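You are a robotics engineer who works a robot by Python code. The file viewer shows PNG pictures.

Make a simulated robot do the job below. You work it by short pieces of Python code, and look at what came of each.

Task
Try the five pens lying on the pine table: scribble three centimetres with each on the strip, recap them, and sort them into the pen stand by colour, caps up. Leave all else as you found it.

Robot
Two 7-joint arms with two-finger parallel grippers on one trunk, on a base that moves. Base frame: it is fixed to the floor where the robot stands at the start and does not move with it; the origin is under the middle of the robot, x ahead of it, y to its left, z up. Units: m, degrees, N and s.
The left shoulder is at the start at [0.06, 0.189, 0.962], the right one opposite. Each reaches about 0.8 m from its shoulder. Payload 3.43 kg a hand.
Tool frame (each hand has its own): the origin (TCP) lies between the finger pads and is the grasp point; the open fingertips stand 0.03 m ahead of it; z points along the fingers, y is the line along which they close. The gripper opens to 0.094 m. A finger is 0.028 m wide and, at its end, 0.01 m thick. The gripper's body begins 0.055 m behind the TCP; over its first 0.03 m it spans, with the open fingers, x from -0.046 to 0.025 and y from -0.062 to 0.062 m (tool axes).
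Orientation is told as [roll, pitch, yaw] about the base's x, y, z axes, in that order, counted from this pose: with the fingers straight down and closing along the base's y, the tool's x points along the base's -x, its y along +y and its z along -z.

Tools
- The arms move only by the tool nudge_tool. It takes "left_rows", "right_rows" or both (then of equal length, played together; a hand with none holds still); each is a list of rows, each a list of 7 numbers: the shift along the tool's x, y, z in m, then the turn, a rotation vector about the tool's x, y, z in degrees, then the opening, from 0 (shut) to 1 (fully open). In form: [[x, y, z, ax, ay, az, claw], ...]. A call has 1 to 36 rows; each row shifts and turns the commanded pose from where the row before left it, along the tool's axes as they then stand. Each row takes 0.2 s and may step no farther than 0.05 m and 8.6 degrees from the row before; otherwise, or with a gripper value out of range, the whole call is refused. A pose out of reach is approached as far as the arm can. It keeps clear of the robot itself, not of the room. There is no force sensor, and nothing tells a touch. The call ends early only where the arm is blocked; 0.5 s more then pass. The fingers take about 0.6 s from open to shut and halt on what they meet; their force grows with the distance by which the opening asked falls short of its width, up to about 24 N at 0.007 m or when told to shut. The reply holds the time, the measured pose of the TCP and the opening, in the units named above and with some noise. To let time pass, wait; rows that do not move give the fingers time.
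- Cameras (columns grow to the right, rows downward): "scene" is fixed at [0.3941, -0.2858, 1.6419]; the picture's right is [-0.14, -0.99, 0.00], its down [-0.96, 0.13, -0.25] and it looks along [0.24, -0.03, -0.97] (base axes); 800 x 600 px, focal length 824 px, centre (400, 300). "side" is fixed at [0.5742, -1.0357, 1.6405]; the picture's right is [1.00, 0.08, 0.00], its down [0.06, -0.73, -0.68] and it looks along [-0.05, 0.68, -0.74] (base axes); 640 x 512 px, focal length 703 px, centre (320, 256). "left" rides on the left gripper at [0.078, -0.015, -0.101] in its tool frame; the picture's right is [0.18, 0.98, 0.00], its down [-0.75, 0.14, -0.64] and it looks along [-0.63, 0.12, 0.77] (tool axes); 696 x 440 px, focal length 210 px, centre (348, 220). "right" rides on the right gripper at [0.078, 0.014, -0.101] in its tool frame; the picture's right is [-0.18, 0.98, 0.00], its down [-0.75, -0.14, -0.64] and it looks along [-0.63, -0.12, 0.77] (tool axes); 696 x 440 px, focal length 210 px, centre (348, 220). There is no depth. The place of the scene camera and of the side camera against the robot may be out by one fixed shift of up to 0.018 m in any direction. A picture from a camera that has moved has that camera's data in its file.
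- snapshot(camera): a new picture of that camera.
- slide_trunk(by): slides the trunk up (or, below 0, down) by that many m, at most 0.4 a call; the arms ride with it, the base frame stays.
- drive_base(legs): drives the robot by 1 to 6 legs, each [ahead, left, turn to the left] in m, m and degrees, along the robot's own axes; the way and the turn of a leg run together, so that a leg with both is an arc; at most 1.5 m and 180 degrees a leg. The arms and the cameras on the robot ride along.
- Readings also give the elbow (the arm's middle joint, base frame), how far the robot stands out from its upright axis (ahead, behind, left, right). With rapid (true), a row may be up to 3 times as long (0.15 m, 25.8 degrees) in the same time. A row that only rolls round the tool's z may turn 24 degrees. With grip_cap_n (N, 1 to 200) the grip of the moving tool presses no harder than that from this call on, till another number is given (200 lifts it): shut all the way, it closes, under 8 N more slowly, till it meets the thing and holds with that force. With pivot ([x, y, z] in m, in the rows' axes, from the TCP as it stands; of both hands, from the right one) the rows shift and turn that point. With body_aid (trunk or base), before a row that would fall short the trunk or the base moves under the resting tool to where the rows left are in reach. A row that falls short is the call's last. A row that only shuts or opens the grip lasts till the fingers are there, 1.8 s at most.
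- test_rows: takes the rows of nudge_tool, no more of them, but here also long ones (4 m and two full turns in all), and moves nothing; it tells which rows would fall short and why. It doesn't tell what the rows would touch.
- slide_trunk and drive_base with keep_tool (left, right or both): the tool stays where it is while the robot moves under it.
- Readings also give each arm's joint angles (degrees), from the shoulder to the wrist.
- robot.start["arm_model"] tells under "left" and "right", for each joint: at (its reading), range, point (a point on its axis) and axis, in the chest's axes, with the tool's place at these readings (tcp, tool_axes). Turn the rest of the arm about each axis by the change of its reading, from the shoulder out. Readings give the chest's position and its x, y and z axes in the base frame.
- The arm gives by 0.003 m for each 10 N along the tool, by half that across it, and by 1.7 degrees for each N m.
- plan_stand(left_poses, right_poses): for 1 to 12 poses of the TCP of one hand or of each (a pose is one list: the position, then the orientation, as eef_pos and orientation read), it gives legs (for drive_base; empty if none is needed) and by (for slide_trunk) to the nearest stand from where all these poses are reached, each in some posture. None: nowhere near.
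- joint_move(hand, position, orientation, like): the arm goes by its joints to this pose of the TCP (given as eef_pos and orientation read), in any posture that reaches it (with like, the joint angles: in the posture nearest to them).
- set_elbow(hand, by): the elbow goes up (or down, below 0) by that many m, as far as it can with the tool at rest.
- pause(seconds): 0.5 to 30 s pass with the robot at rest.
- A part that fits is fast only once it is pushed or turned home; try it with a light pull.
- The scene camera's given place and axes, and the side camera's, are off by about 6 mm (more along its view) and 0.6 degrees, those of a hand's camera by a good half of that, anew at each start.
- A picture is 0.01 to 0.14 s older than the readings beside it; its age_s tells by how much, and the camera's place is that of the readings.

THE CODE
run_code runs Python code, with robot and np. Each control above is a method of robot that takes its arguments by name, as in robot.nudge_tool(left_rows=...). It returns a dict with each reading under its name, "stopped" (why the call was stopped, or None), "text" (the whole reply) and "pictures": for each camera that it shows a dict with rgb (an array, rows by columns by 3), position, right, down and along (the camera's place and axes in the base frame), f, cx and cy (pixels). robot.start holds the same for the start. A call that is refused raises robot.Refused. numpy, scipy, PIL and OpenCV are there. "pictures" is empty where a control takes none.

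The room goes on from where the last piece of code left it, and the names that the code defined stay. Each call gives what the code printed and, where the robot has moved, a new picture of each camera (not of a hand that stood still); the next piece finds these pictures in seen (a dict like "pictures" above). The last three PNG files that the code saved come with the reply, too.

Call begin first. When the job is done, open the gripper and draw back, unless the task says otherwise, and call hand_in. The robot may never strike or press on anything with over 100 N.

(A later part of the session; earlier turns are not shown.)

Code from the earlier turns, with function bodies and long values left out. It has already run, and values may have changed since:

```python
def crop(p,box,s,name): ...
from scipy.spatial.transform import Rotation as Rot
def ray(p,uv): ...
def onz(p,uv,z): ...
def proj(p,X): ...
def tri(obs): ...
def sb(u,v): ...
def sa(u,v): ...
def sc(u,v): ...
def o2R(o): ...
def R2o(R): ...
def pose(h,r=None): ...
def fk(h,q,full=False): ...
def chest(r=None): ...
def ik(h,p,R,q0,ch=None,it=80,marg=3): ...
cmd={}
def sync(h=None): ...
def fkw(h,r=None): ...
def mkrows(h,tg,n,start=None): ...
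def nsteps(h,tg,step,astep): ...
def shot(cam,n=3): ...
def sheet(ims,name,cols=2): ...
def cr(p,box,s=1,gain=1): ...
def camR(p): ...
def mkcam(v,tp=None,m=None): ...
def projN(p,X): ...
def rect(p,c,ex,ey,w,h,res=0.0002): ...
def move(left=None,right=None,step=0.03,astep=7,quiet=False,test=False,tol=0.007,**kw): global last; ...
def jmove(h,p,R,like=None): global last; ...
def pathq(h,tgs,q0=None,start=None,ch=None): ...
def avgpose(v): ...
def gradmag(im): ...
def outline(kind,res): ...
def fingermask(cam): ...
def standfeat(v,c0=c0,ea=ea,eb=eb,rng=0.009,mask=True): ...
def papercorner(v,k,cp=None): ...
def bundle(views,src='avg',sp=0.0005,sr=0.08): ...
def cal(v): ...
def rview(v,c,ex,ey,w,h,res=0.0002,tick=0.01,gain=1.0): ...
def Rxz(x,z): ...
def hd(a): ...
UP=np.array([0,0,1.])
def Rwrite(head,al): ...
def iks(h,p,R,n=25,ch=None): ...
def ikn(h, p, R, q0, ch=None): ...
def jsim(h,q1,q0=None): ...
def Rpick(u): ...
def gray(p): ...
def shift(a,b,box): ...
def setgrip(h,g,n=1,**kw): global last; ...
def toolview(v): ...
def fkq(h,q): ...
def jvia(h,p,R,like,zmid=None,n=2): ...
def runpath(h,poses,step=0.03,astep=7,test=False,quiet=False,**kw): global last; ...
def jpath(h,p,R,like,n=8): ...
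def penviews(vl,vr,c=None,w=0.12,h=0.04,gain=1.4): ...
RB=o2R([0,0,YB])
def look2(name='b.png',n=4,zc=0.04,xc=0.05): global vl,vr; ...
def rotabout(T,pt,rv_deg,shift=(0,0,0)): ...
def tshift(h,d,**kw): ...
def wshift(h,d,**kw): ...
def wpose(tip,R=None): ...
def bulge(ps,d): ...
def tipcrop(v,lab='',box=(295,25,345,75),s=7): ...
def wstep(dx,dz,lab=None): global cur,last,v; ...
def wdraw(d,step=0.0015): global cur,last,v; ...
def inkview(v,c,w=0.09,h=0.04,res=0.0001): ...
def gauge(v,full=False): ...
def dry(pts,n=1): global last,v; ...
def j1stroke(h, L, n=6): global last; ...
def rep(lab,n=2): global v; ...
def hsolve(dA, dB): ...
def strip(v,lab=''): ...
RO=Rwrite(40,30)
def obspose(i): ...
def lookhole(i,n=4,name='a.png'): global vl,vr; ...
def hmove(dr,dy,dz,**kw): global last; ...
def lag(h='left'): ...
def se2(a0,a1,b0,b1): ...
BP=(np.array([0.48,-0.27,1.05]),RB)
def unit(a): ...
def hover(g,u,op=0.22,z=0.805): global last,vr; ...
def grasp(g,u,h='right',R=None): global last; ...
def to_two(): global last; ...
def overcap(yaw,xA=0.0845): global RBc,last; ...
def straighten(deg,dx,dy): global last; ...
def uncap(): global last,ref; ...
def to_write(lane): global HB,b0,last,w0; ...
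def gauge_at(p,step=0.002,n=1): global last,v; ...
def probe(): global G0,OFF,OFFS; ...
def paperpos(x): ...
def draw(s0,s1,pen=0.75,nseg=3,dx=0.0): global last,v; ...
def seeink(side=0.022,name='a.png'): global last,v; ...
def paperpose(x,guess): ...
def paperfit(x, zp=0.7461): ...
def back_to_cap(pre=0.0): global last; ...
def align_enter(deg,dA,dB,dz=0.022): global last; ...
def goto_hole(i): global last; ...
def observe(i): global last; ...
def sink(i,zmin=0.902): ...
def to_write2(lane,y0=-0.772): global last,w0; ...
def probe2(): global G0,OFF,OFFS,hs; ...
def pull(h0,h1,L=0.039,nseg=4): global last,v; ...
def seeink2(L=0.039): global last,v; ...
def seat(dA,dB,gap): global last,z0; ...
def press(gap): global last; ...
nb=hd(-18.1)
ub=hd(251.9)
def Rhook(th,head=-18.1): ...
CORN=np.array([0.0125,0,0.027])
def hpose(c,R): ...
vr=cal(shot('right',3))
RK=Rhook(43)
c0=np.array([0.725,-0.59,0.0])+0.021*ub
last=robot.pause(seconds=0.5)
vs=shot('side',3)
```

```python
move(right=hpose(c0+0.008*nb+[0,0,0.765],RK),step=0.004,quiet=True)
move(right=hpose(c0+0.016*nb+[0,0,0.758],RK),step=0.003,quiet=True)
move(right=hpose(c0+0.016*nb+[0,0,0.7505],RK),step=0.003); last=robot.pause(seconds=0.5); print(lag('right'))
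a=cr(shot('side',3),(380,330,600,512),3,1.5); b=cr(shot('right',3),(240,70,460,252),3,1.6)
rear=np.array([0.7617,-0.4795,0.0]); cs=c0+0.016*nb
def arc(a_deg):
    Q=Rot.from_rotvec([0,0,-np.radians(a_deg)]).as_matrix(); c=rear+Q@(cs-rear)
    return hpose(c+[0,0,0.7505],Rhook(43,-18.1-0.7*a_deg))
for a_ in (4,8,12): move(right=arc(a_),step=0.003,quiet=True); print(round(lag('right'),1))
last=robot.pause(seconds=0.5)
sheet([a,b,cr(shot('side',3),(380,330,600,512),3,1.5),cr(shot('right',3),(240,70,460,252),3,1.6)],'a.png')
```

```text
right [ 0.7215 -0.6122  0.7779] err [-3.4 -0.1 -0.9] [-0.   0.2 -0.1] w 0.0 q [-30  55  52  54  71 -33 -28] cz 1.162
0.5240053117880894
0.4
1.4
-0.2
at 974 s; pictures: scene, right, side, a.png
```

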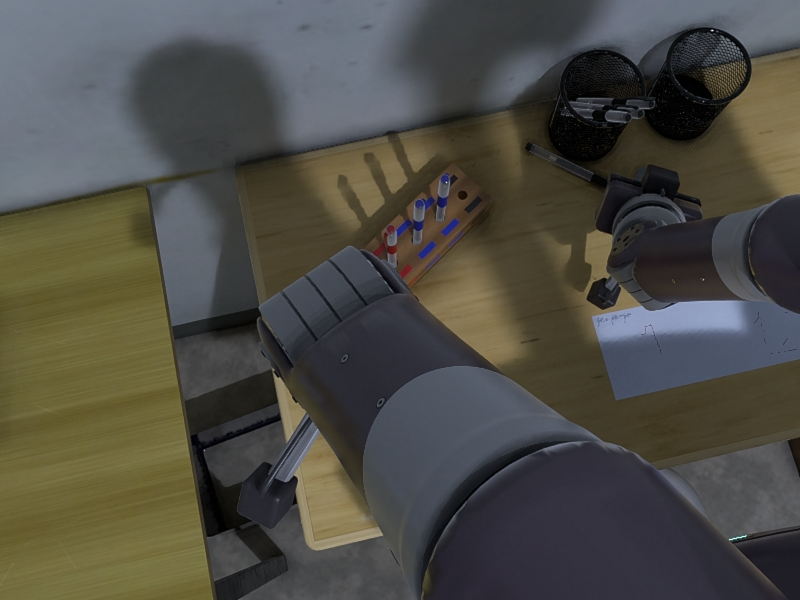

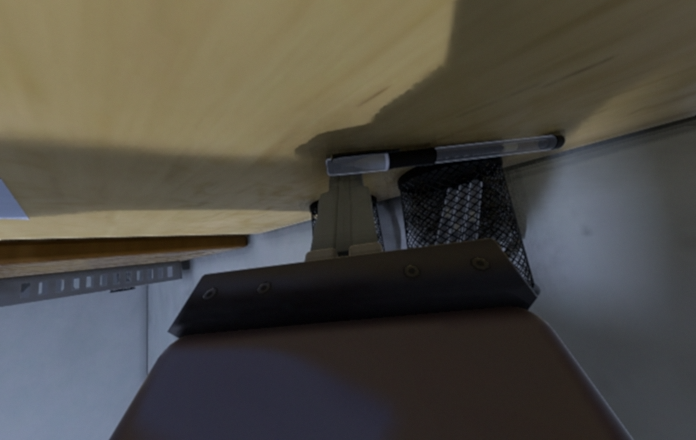

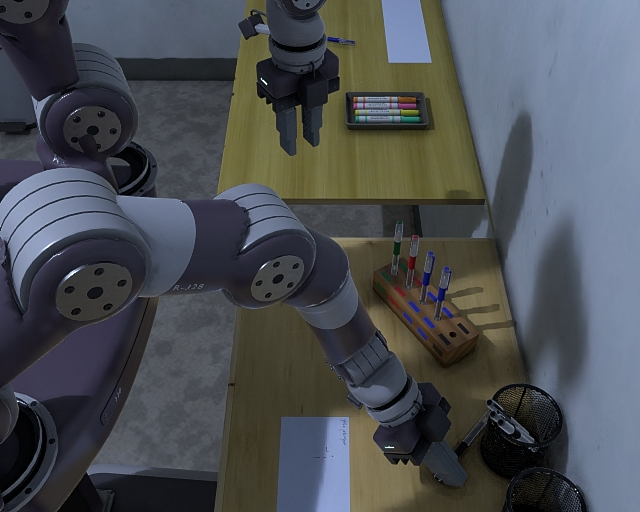

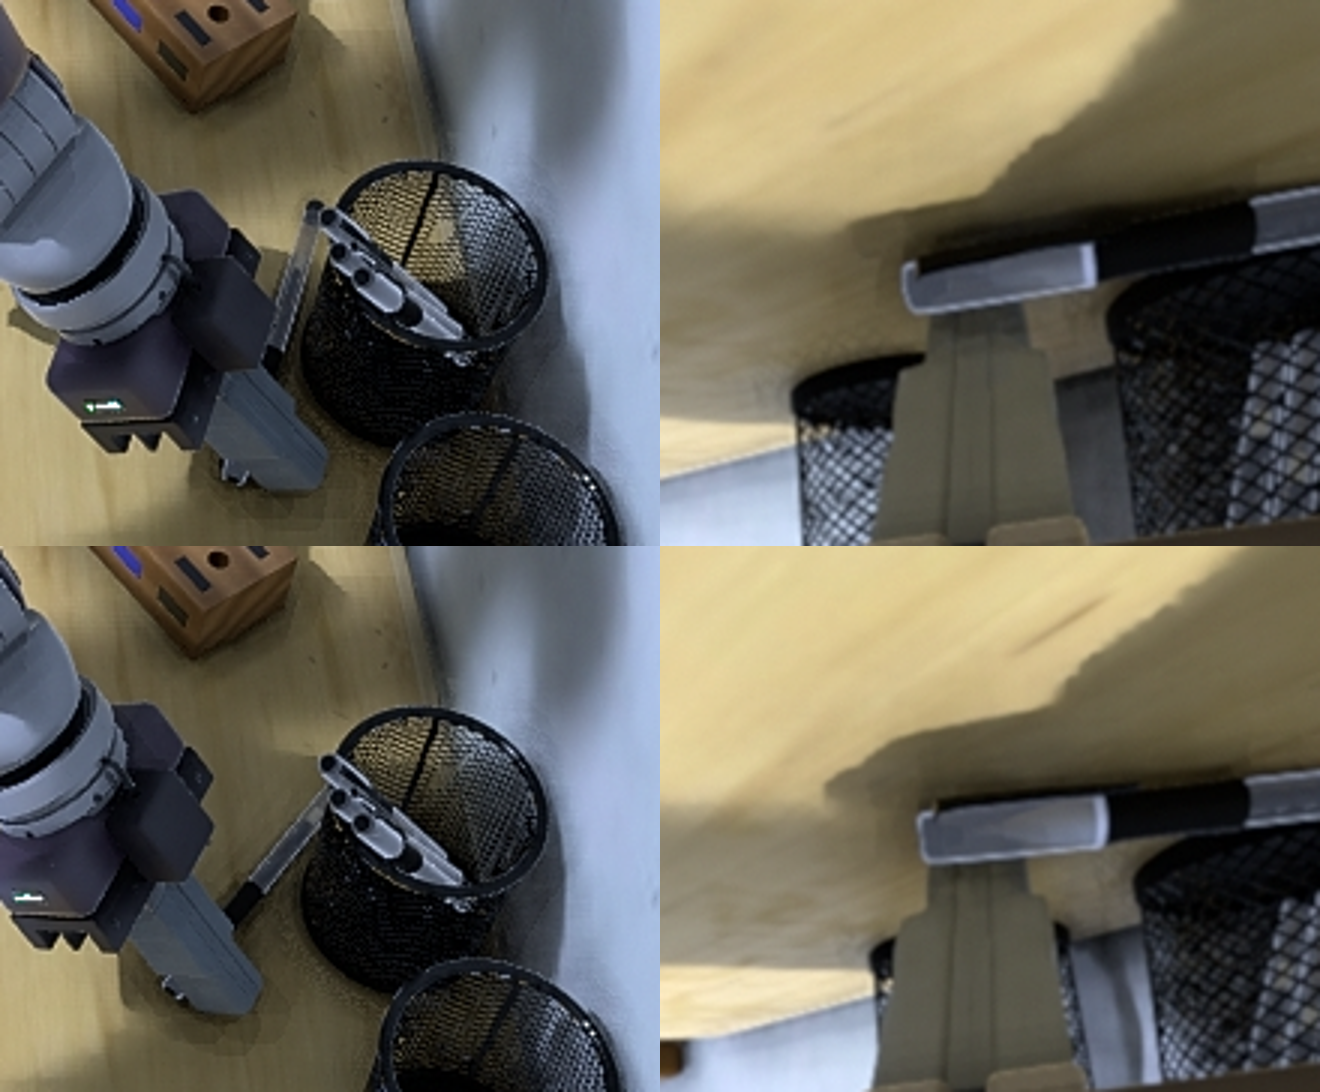

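```python
vs=cal(shot('scene',3)); r_=onz(vs,(527,145.5),0.751); m_=onz(vs,(600,180.5),0.751); print(r_,m_,np.degrees(np.arctan2(*(m_-r_)[1::-1])))
IC=r_+0.04*unit(m_-r_); IC[2]=0; p,R=cmd['right']; c1=p+R@CORN; c1[2]=0; print(IC,c1)
def arc2(a_deg):
    Q=Rot.from_rotvec([0,0,-np.radians(a_deg)]).as_matrix(); c=IC+Q@(c1-IC)
    return hpose(c+[0,0,0.7505],Rhook(43,-26.5-1.1*a_deg))
for a_ in (5,10,15,20): move(right=arc2(a_),step=0.003,quiet=True); print(round(lag('right'),1),last['right_joint angles'])
last=robot.pause(seconds=0.5)
p,R=cmd['right']; wshift('right',hd(-48)*0.004+[0,0,0.002],step=0.002,quiet=True); wshift('right',[0,0,0.03],step=0.006,quiet=True); wshift('right',[-0.06,-0.04,0.05],step=0.02)
last=robot.pause(seconds=0.5); vs=cal(shot('scene',3))
rview(vs,[0.72,-0.56,0.751],[0,-1,0],[-1,0,0],0.3,0.2,0.0003,gain=1.5).save('b.png')
```

```text
[ 0.7778 -0.489   0.751 ] [ 0.7227 -0.5635  0.751 ] -126.45020039978066
[ 0.754  -0.5212  0.    ] [ 0.7061 -0.6061  0.    ]
-0.1 [-37.4, 58.9, 44.9, 56.8, 92.1, -39.7, -29.8]
0.4 [-39.2, 61.3, 41.6, 56.1, 99.8, -42.3, -31.0]
0.1 [-40.6, 64.3, 37.7, 54.9, 107.9, -45.4, -33.4]
0.4 [-41.7, 66.8, 34.4, 53.5, 115.1, -48.3, -34.8]
right [ 0.6145 -0.6192  0.8607] err [-2.   1.5 -0.1] [0.2 0.3 0. ] w 0.0 q [-42  38  49  76 109 -46 -25] cz 1.1591
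at 983 s; pictures: scene, right, side, b.png
```

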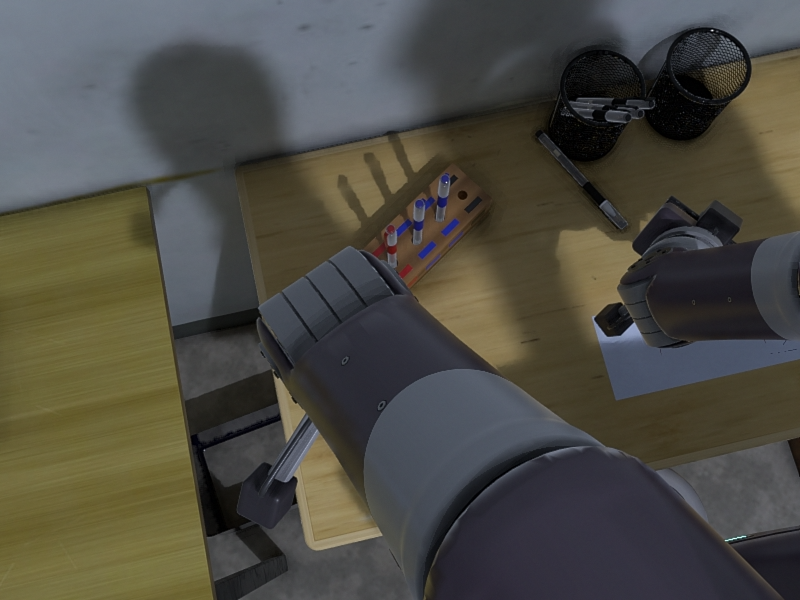

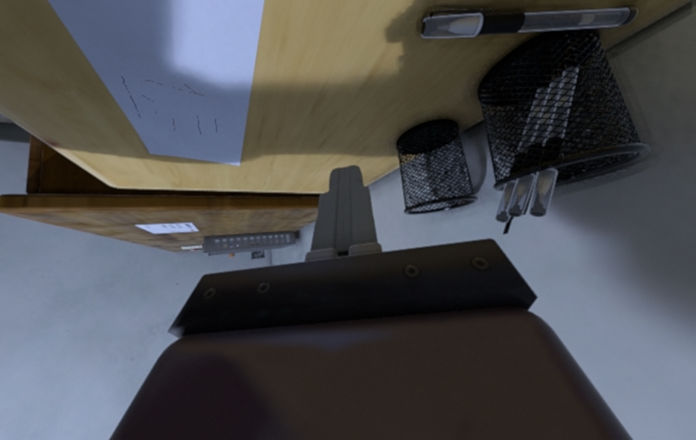

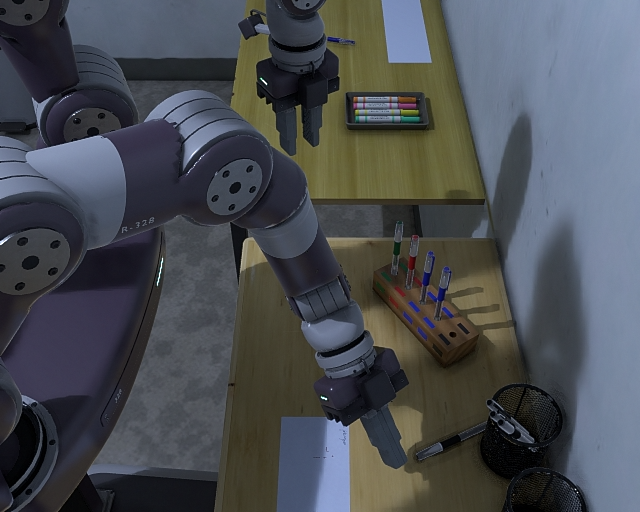

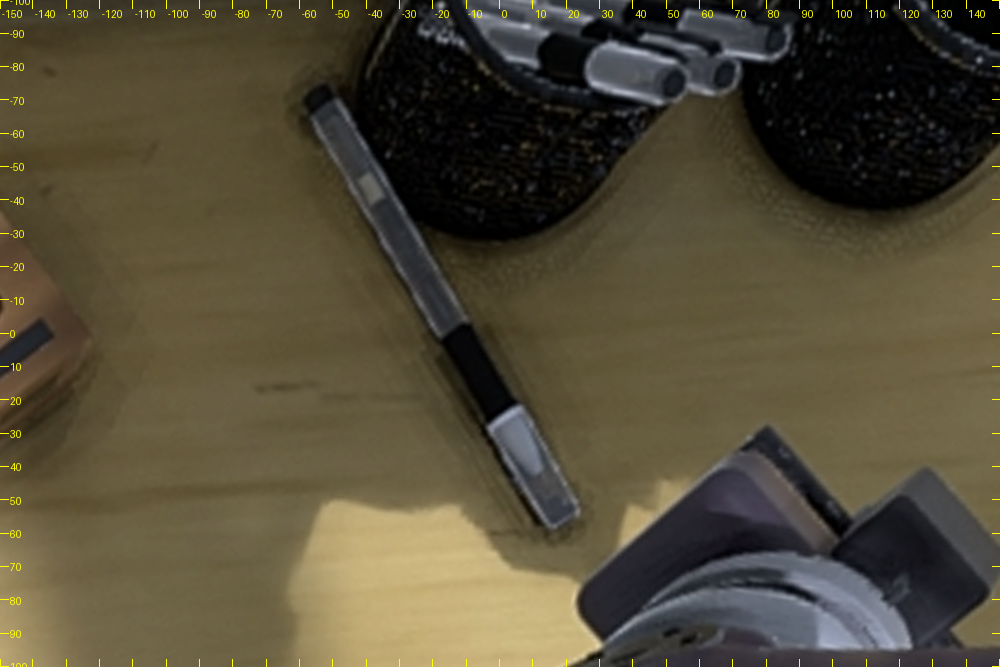

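```python
move(right=([0.60,-0.62,0.93],Rhook(60)),quiet=True); move(right=([0.58,-0.62,0.93],RO),quiet=True); move(right=wpose([0.52,-0.62,0.86]),quiet=True)
jmove('right',np.array([0.52,-0.88,0.98]),o2R([0,0,-90]),[20,20,20,115,0,25,70])
move(right=([0.50,-0.97,1.02],o2R([0,0,-90]),0.22),quiet=True)
ub=hd(210.3); capend=np.array([0.664,-0.580,0.0]); RL=Rhook(15,30.3)
gc=capend-0.006*ub
for z in (0.85,0.748): 
    T=hpose(gc+[0,0,z],RL); print(ik('left',T[0],T[1],[-25,45,30,70,0,25,50])[0].round(0))
move(left=([0.56,-0.45,1.02],o2R([0,0,0]),0.28),quiet=True)
move(left=hpose(gc+0.03*ub+[0,0,0.90],RL)); move(left=hpose(gc+0.01*ub+[0,0,0.785],RL),step=0.015); last=robot.pause(seconds=0.5)
vl=cal(shot('left',3)); rview(vl,capend-0.03*ub+[0,0,0.7515],ub,np.cross(ub,UP),0.16,0.08,0.00015,gain=1.6).save('a.png')
cr(shot('side',3),(380,330,600,512),5,1.5).save('b.png')
```

```text
J right [ 0.5194 -0.88    0.9811] err [-0.6  0.   1.1] [-0.1 -0.1 -0.2] q [ 22   9  34 115   0  22  68] cz 1.1741 None
[-29.  41.  36.  73. -30.  26.  86.]
[-29.  56.  39.  59. -37.  22.  94.]
left [ 0.6486 -0.5912  0.9298] err [ 0.9 -1.7  0.5] [ 0.1  0.3 -0. ] w 0.0258 q [-33  28  41  75 -26  32  85] cz 1.1631
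left [ 0.6664 -0.5813  0.8153] err [ 1.5 -1.8  1. ] [-0.   0.2 -0.1] w 0.0258 q [-30  46  44  62 -33  24  90] cz 1.1631
at 1000 s; pictures: scene, right, left, side, a.png, b.png
```

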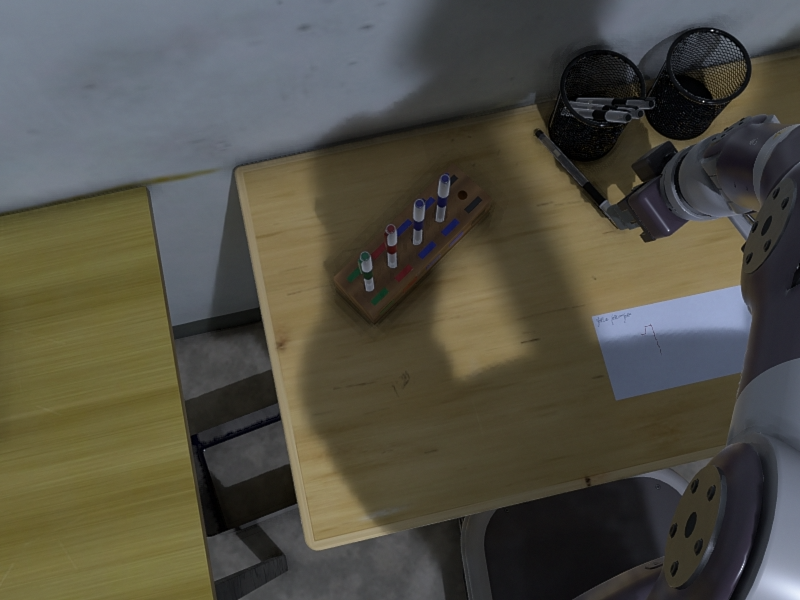

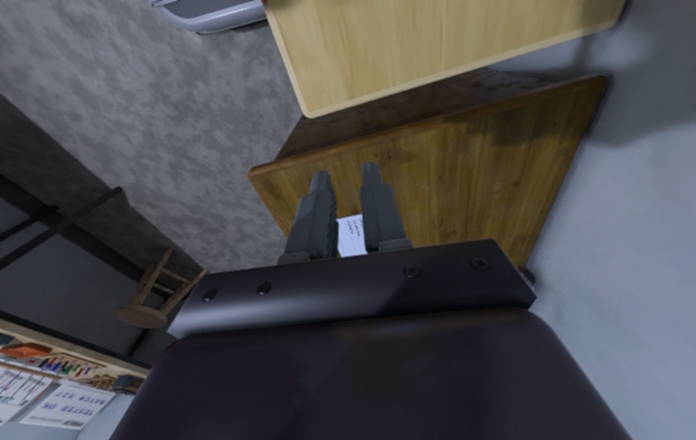

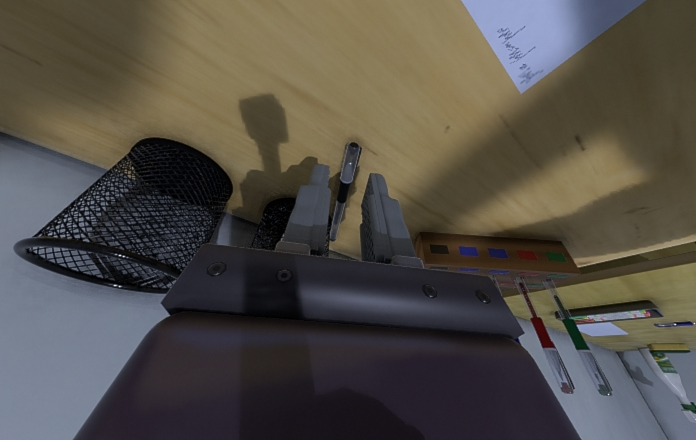

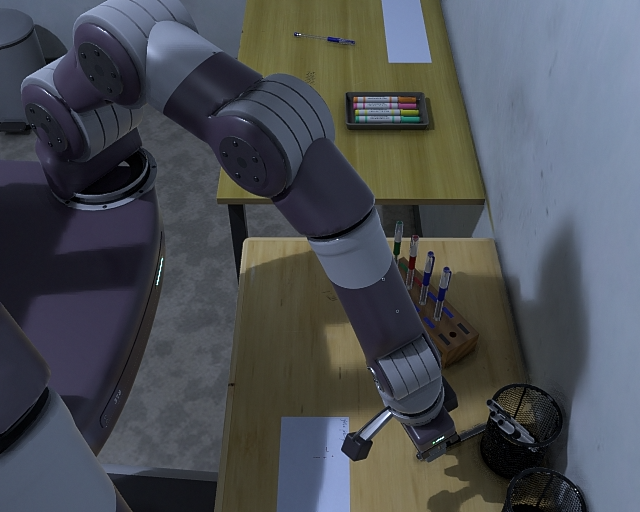

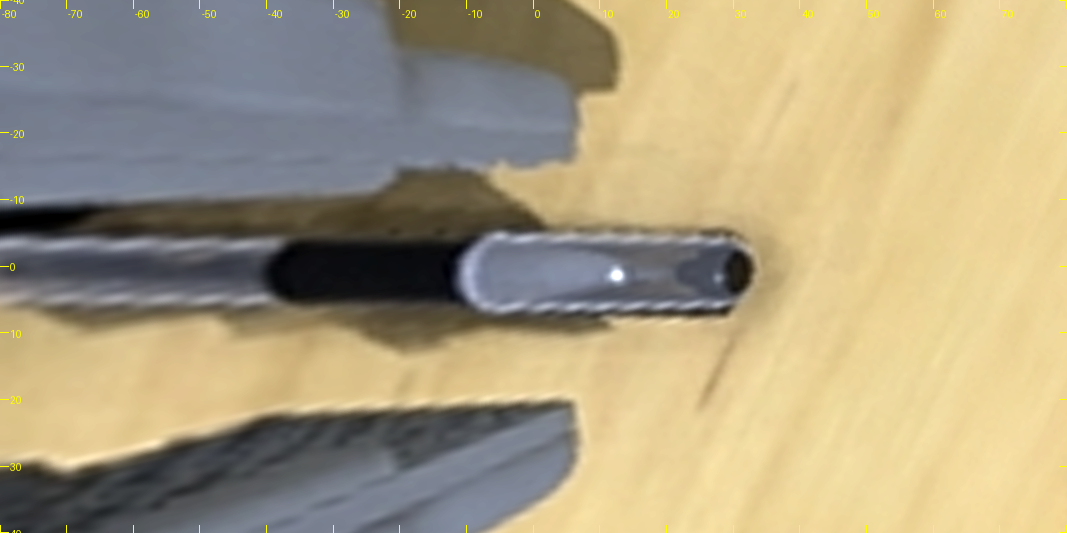

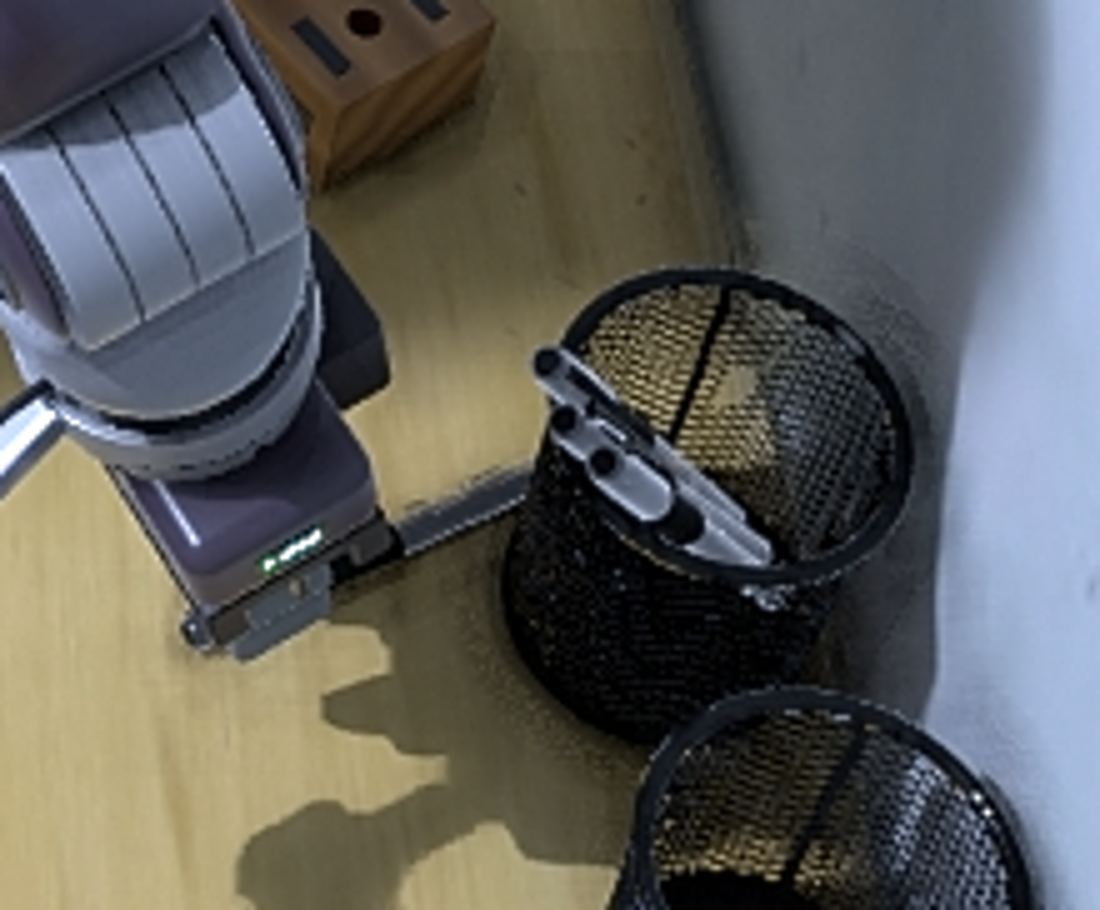

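```python
dn=np.cross(ub,UP); RL=Rhook(15,31.5); gc=capend-0.005*ub+0.0022*dn
es=[]
for z in (0.765,0.757,0.753):
    move(left=hpose(gc+[0,0,z],RL),step=0.006,quiet=True); last=robot.pause(seconds=0.5); es.append(lag())
l0=np.mean(es); print(es)
for z in (0.751,0.7495,0.748):
    move(left=hpose(gc+[0,0,z],RL),quiet=True); last=robot.pause(seconds=0.5); print(z,round(lag()-l0,1))
    if lag()-l0>0.9: break
print(setgrip('left',0.18),setgrip('left',0.0,2))
wshift('left',dn*0.003+[0,0,0.003],step=0.002,quiet=True); wshift('left',ub*0.05,step=0.005); last=robot.pause(seconds=0.5)
cr(shot('side',3),(380,330,600,512),5,1.5).save('b.png')
```

```text
[2.2007352797841495, 3.205344396125187, 2.689077716675148]
0.751 0.4
0.7495 -0.3
0.748 0.2
0.0168 0.0101
left [ 0.6281 -0.5959  0.7818] err [ 1.2 -0.3  1.5] [ 0.3 -0.2 -0. ] w 0.01 q [-35  46  52  58 -40  22 103] cz 1.163
at 1012 s; pictures: scene, left, side, b.png
```

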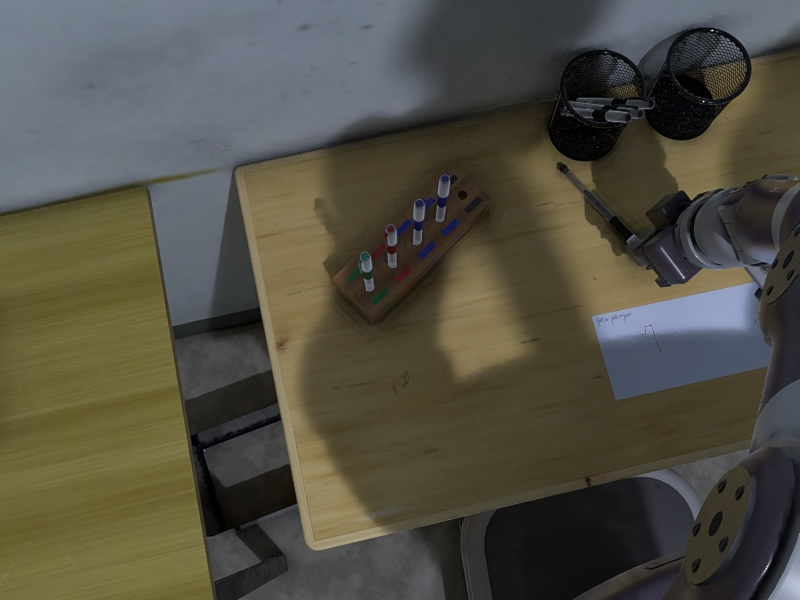

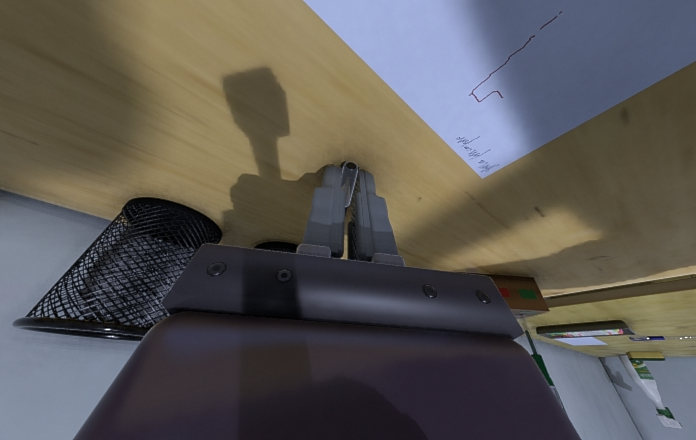

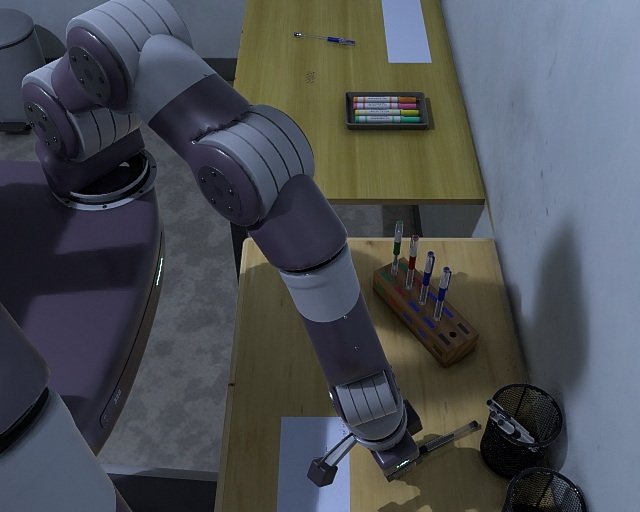

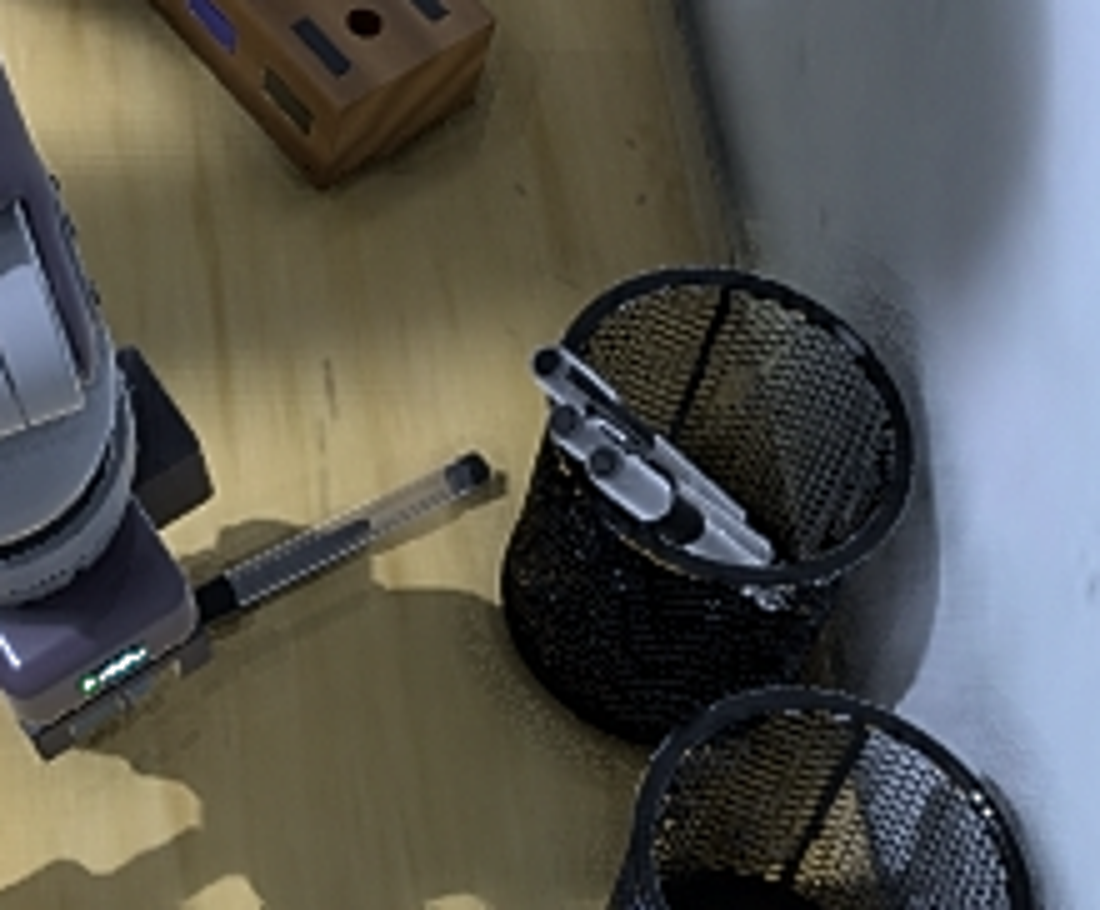

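```python
p,R=cmd['left']; c1=p+R@CORN; print(c1)
T2=hpose([0.622,-0.70,c1[2]],Rhook(15,63)); print(ik('left',T2[0],T2[1],last['left_joint angles'])[0].round(0))
move(left=hpose([0.618,-0.62,c1[2]],Rhook(15,50)),step=0.008,astep=3); move(left=T2,step=0.008,astep=3); last=robot.pause(seconds=0.5); l0=lag(); print(l0)
for z in (0.7495,0.748):
    move(left=hpose([0.622,-0.70,z],T2[1]),quiet=True); last=robot.pause(seconds=0.5); print(z,round(lag()-l0,1))
    if lag()-l0>0.9: break
print(setgrip('left',0.16),setgrip('left',0.28)); last=robot.pause(seconds=0.5)
wshift('left',[0,0,0.04],step=0.008,quiet=True); move(left=([0.58,-0.60,0.95],o2R([0,0,10])),quiet=True); move(left=BP,quiet=True)
last=robot.pause(seconds=0.5); vs=cal(shot('scene',3))
rview(vs,[0.66,-0.64,0.751],[0,-1,0],[-1,0,0],0.3,0.2,0.0003,gain=1.5).save('b.png')
```

```text
[ 0.6225 -0.5982  0.751 ]
[-45.  67.  33.  40. -20.  46. 123.]
left [ 0.6225 -0.6151  0.7821] err [1.2 1.  1.8] [0.3 0.2 0.2] w 0.0101 q [-38  51  48  53 -30  31 115] cz 1.163
left [ 0.6251 -0.6954  0.7818] err [0.8 0.1 1.5] [ 0.1 -0.   0.2] w 0.0101 q [-45  66  34  39 -20  47 123] cz 1.163
2.183648670704419
0.7495 1.1
0.0151 0.0261
at 1027 s; pictures: scene, left, side, b.png
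```

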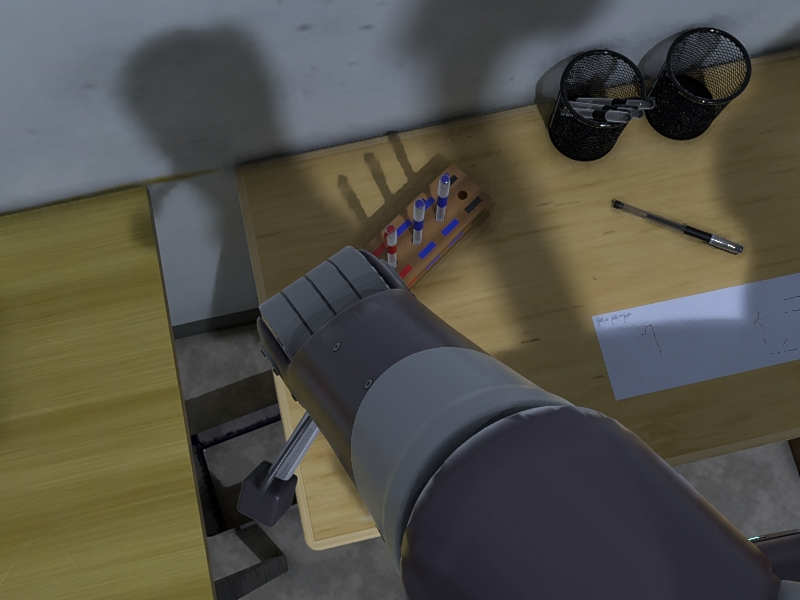

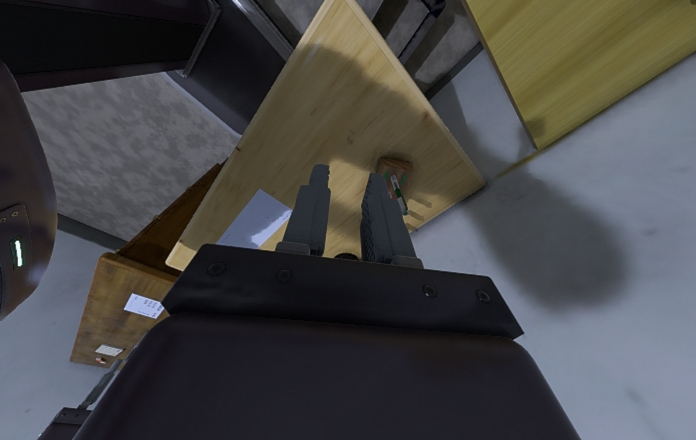

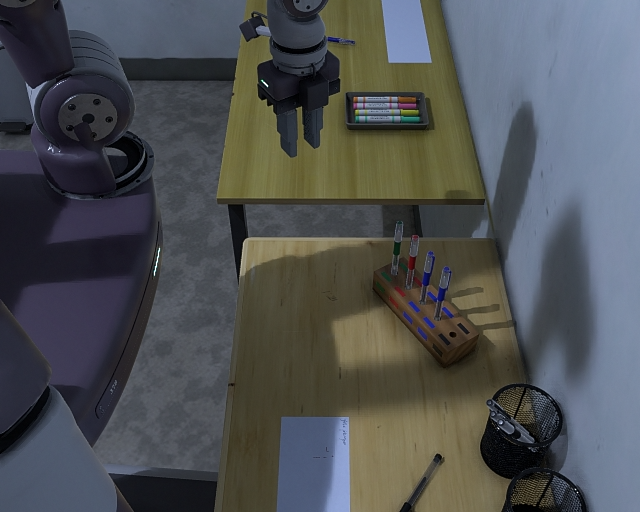

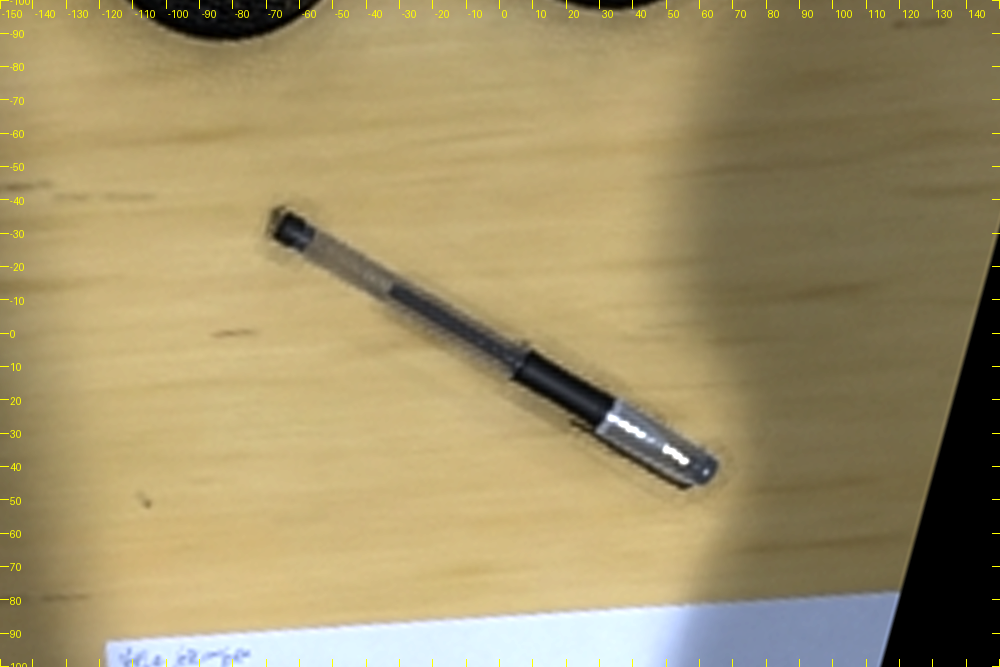

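```python
u=hd(240); g=np.array([0.6185,-0.703])-0.085*u[:2]
move(right=([0.58,-0.80,0.99],Rpick(hd(170)),0.22),quiet=True); move(right=([0.62,-0.68,0.96],Rpick(u)))
hover(g,u,z=0.81)
```

```text
right [ 0.6192 -0.6785  0.9602] err [-0.8  1.5  0.2] [0.  0.1 0.2] w 0.0212 q [-13  18  39  89   0  34 -47] cz 1.1639
right [ 0.6609 -0.6289  0.8985] err [-0.1  0.5 -1.5] [ 0.   0.2 -0. ] w 0.0212 q [-19  36  36  74   0  34 -42] cz 1.1639
right [ 0.6593 -0.6297  0.8095] err [-1.7 -0.3 -0.5] [0.1 0.2 0. ] w 0.0212 q [-18  49  38  66   0  27 -42] cz 1.1643
at 1035 s; pictures: scene, right, side, a.png
```

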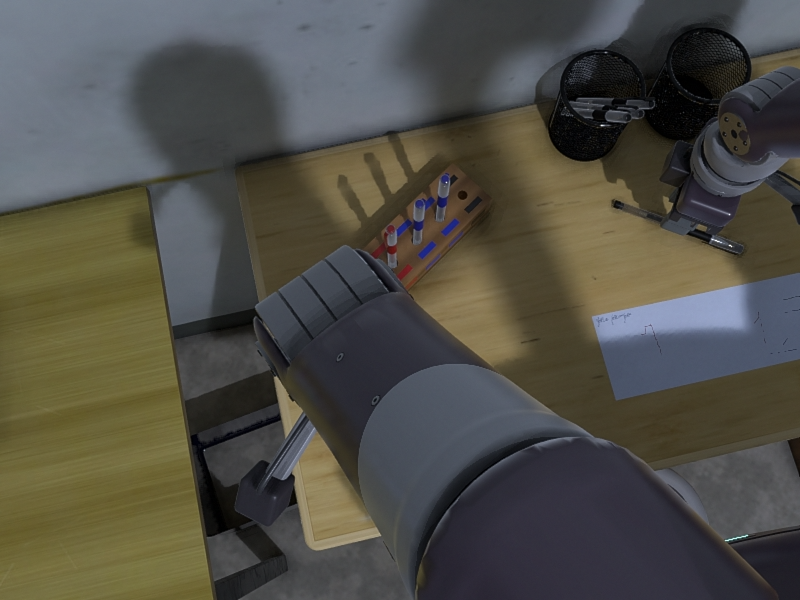

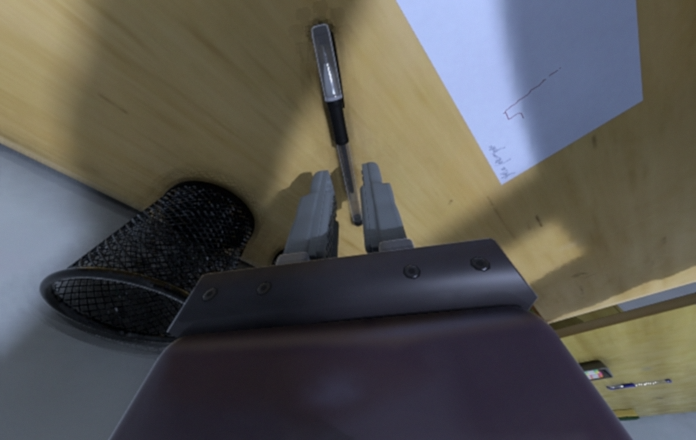

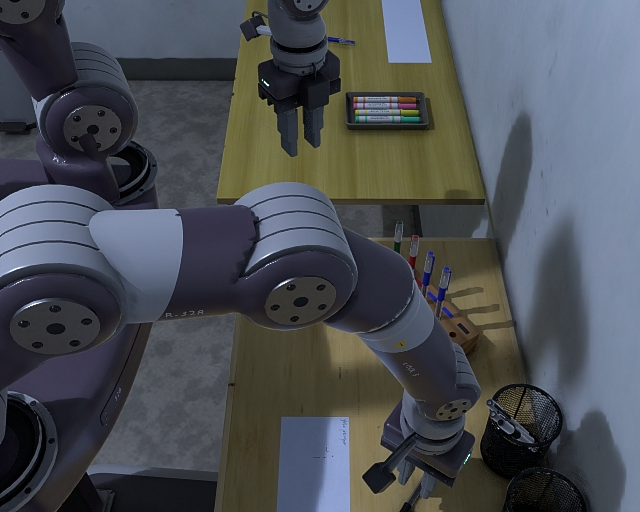

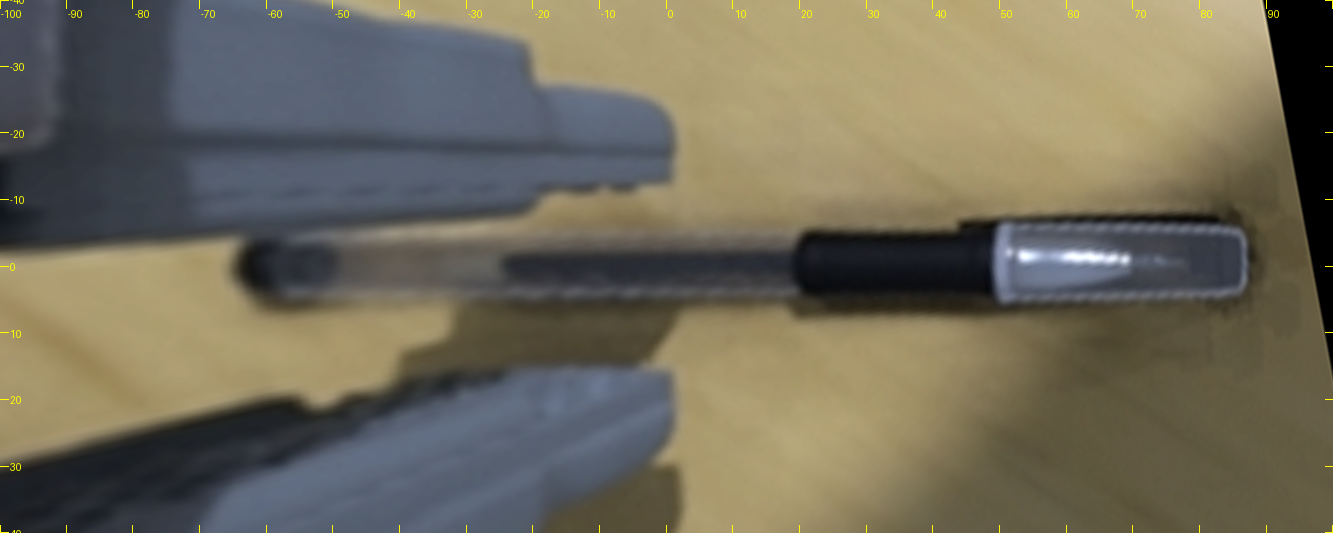

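```python
R=Rpick(u); g=g-0.0007*R[:2,1]+0.001*u[:2]
move(right=([g[0],g[1],0.80],R),step=0.01,quiet=True)
grasp(g,u)
wshift('right',[-0.03,-0.02,0.05],step=0.015,quiet=True); last=robot.pause(seconds=0.5)
vr=shot('right',3); rview(toolview(vr),[0.02,0,0.0225],[1,0,0],[0,-1,0],0.18,0.04,0.00015,gain=1.3).save('a.png')
move(right=([0.61,-0.70,0.96],R),quiet=True); move(right=([0.61,-0.74,0.96],Rpick(hd(160))),quiet=True); move(right=([0.62,-0.76,0.96],Rpick(hd(77))))
```

```text
z offset [-0.5 -0.4  0.3]
right [ 0.6616 -0.6303  0.7743] err [ 0.5  0.3 -0.9] [0.1 0.2 0. ] w 0.0212 q [-18  56  37  62   0  25 -42] cz 1.1643
width 0.0078
right [ 0.6206 -0.76    0.9608] err [0.6 0.  0.8] [-0.2  0.  -0.1] w 0.0078 q [ -1  17  39  92   0  32 105] cz 1.1645
at 1051 s; pictures: scene, right, side, a.png
```

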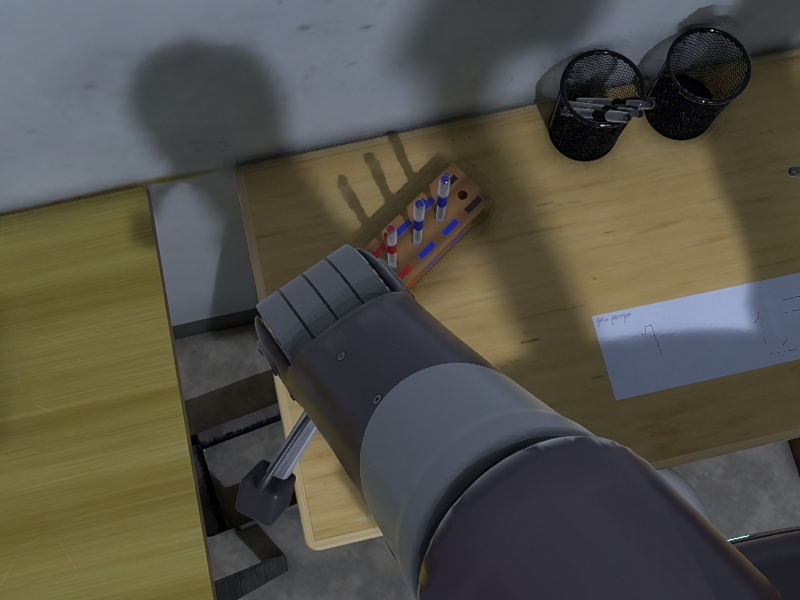

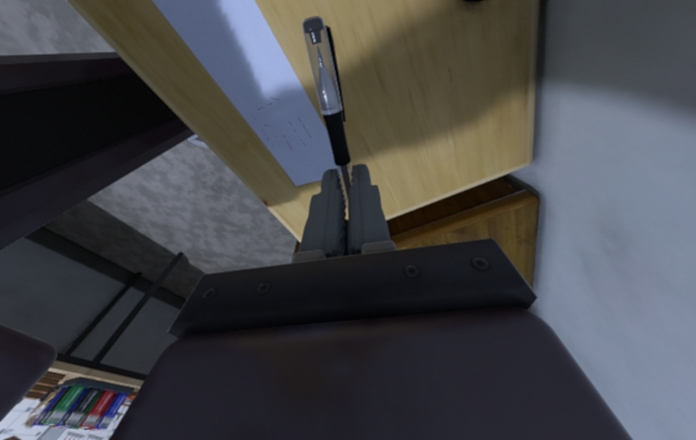

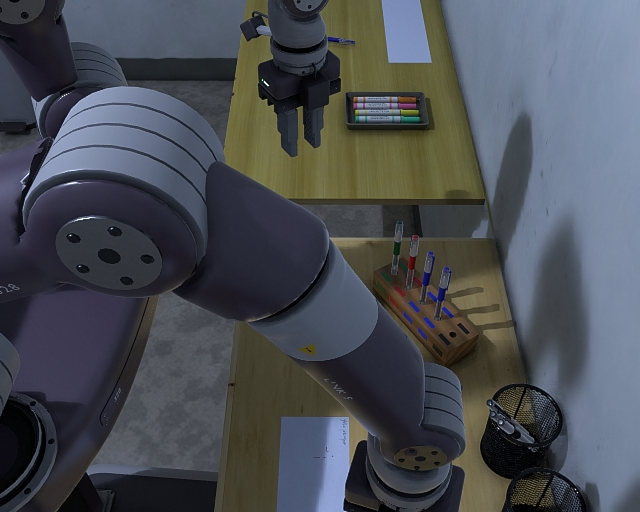

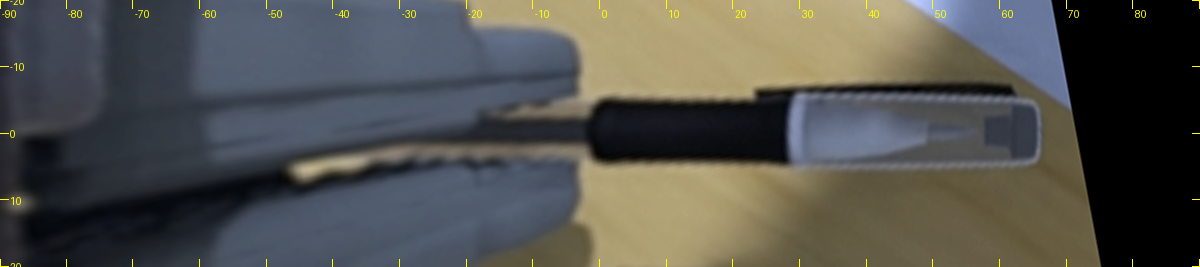

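```python
to_two(); overcap(6,xA=0.086)
```

```text
right [ 0.501 -0.599  0.98 ] err [1. 1. 0.] [-0.2  0.   0.1] w 0.0078 q [-34   3  42 107   0  28 137] cz 1.1645
J right [ 0.5663 -0.5513  0.9984] err [-0.2  1.4 -0.4] [-0.1  0.1 -0. ] q [-34   2  45 105  -3   6 140] cz 1.1676 None
J right [ 0.637  -0.5049  1.0648] err [ 0.6  0.8 -2.1] [-0.   0.3  0.1] q [-34   1  45 105   0 -23 137] cz 1.1643 None
right [ 0.5136 -0.5455  0.9212] err [ 0.3 -0.4  1.2] [ 0.  -0.   0.1] w 0.0078 q [ -7  45  65  85 -69 -96 166] cz 1.167
left [ 0.521  -0.5245  1.0121] err [ 1.9 -1.3  1.6] [-0.1  0.2  0.1] w 0.0229 q [-26  -1  41 107   0  32  32] cz 1.1689
at 1065 s; pictures: scene, right, left, side, b.png
```

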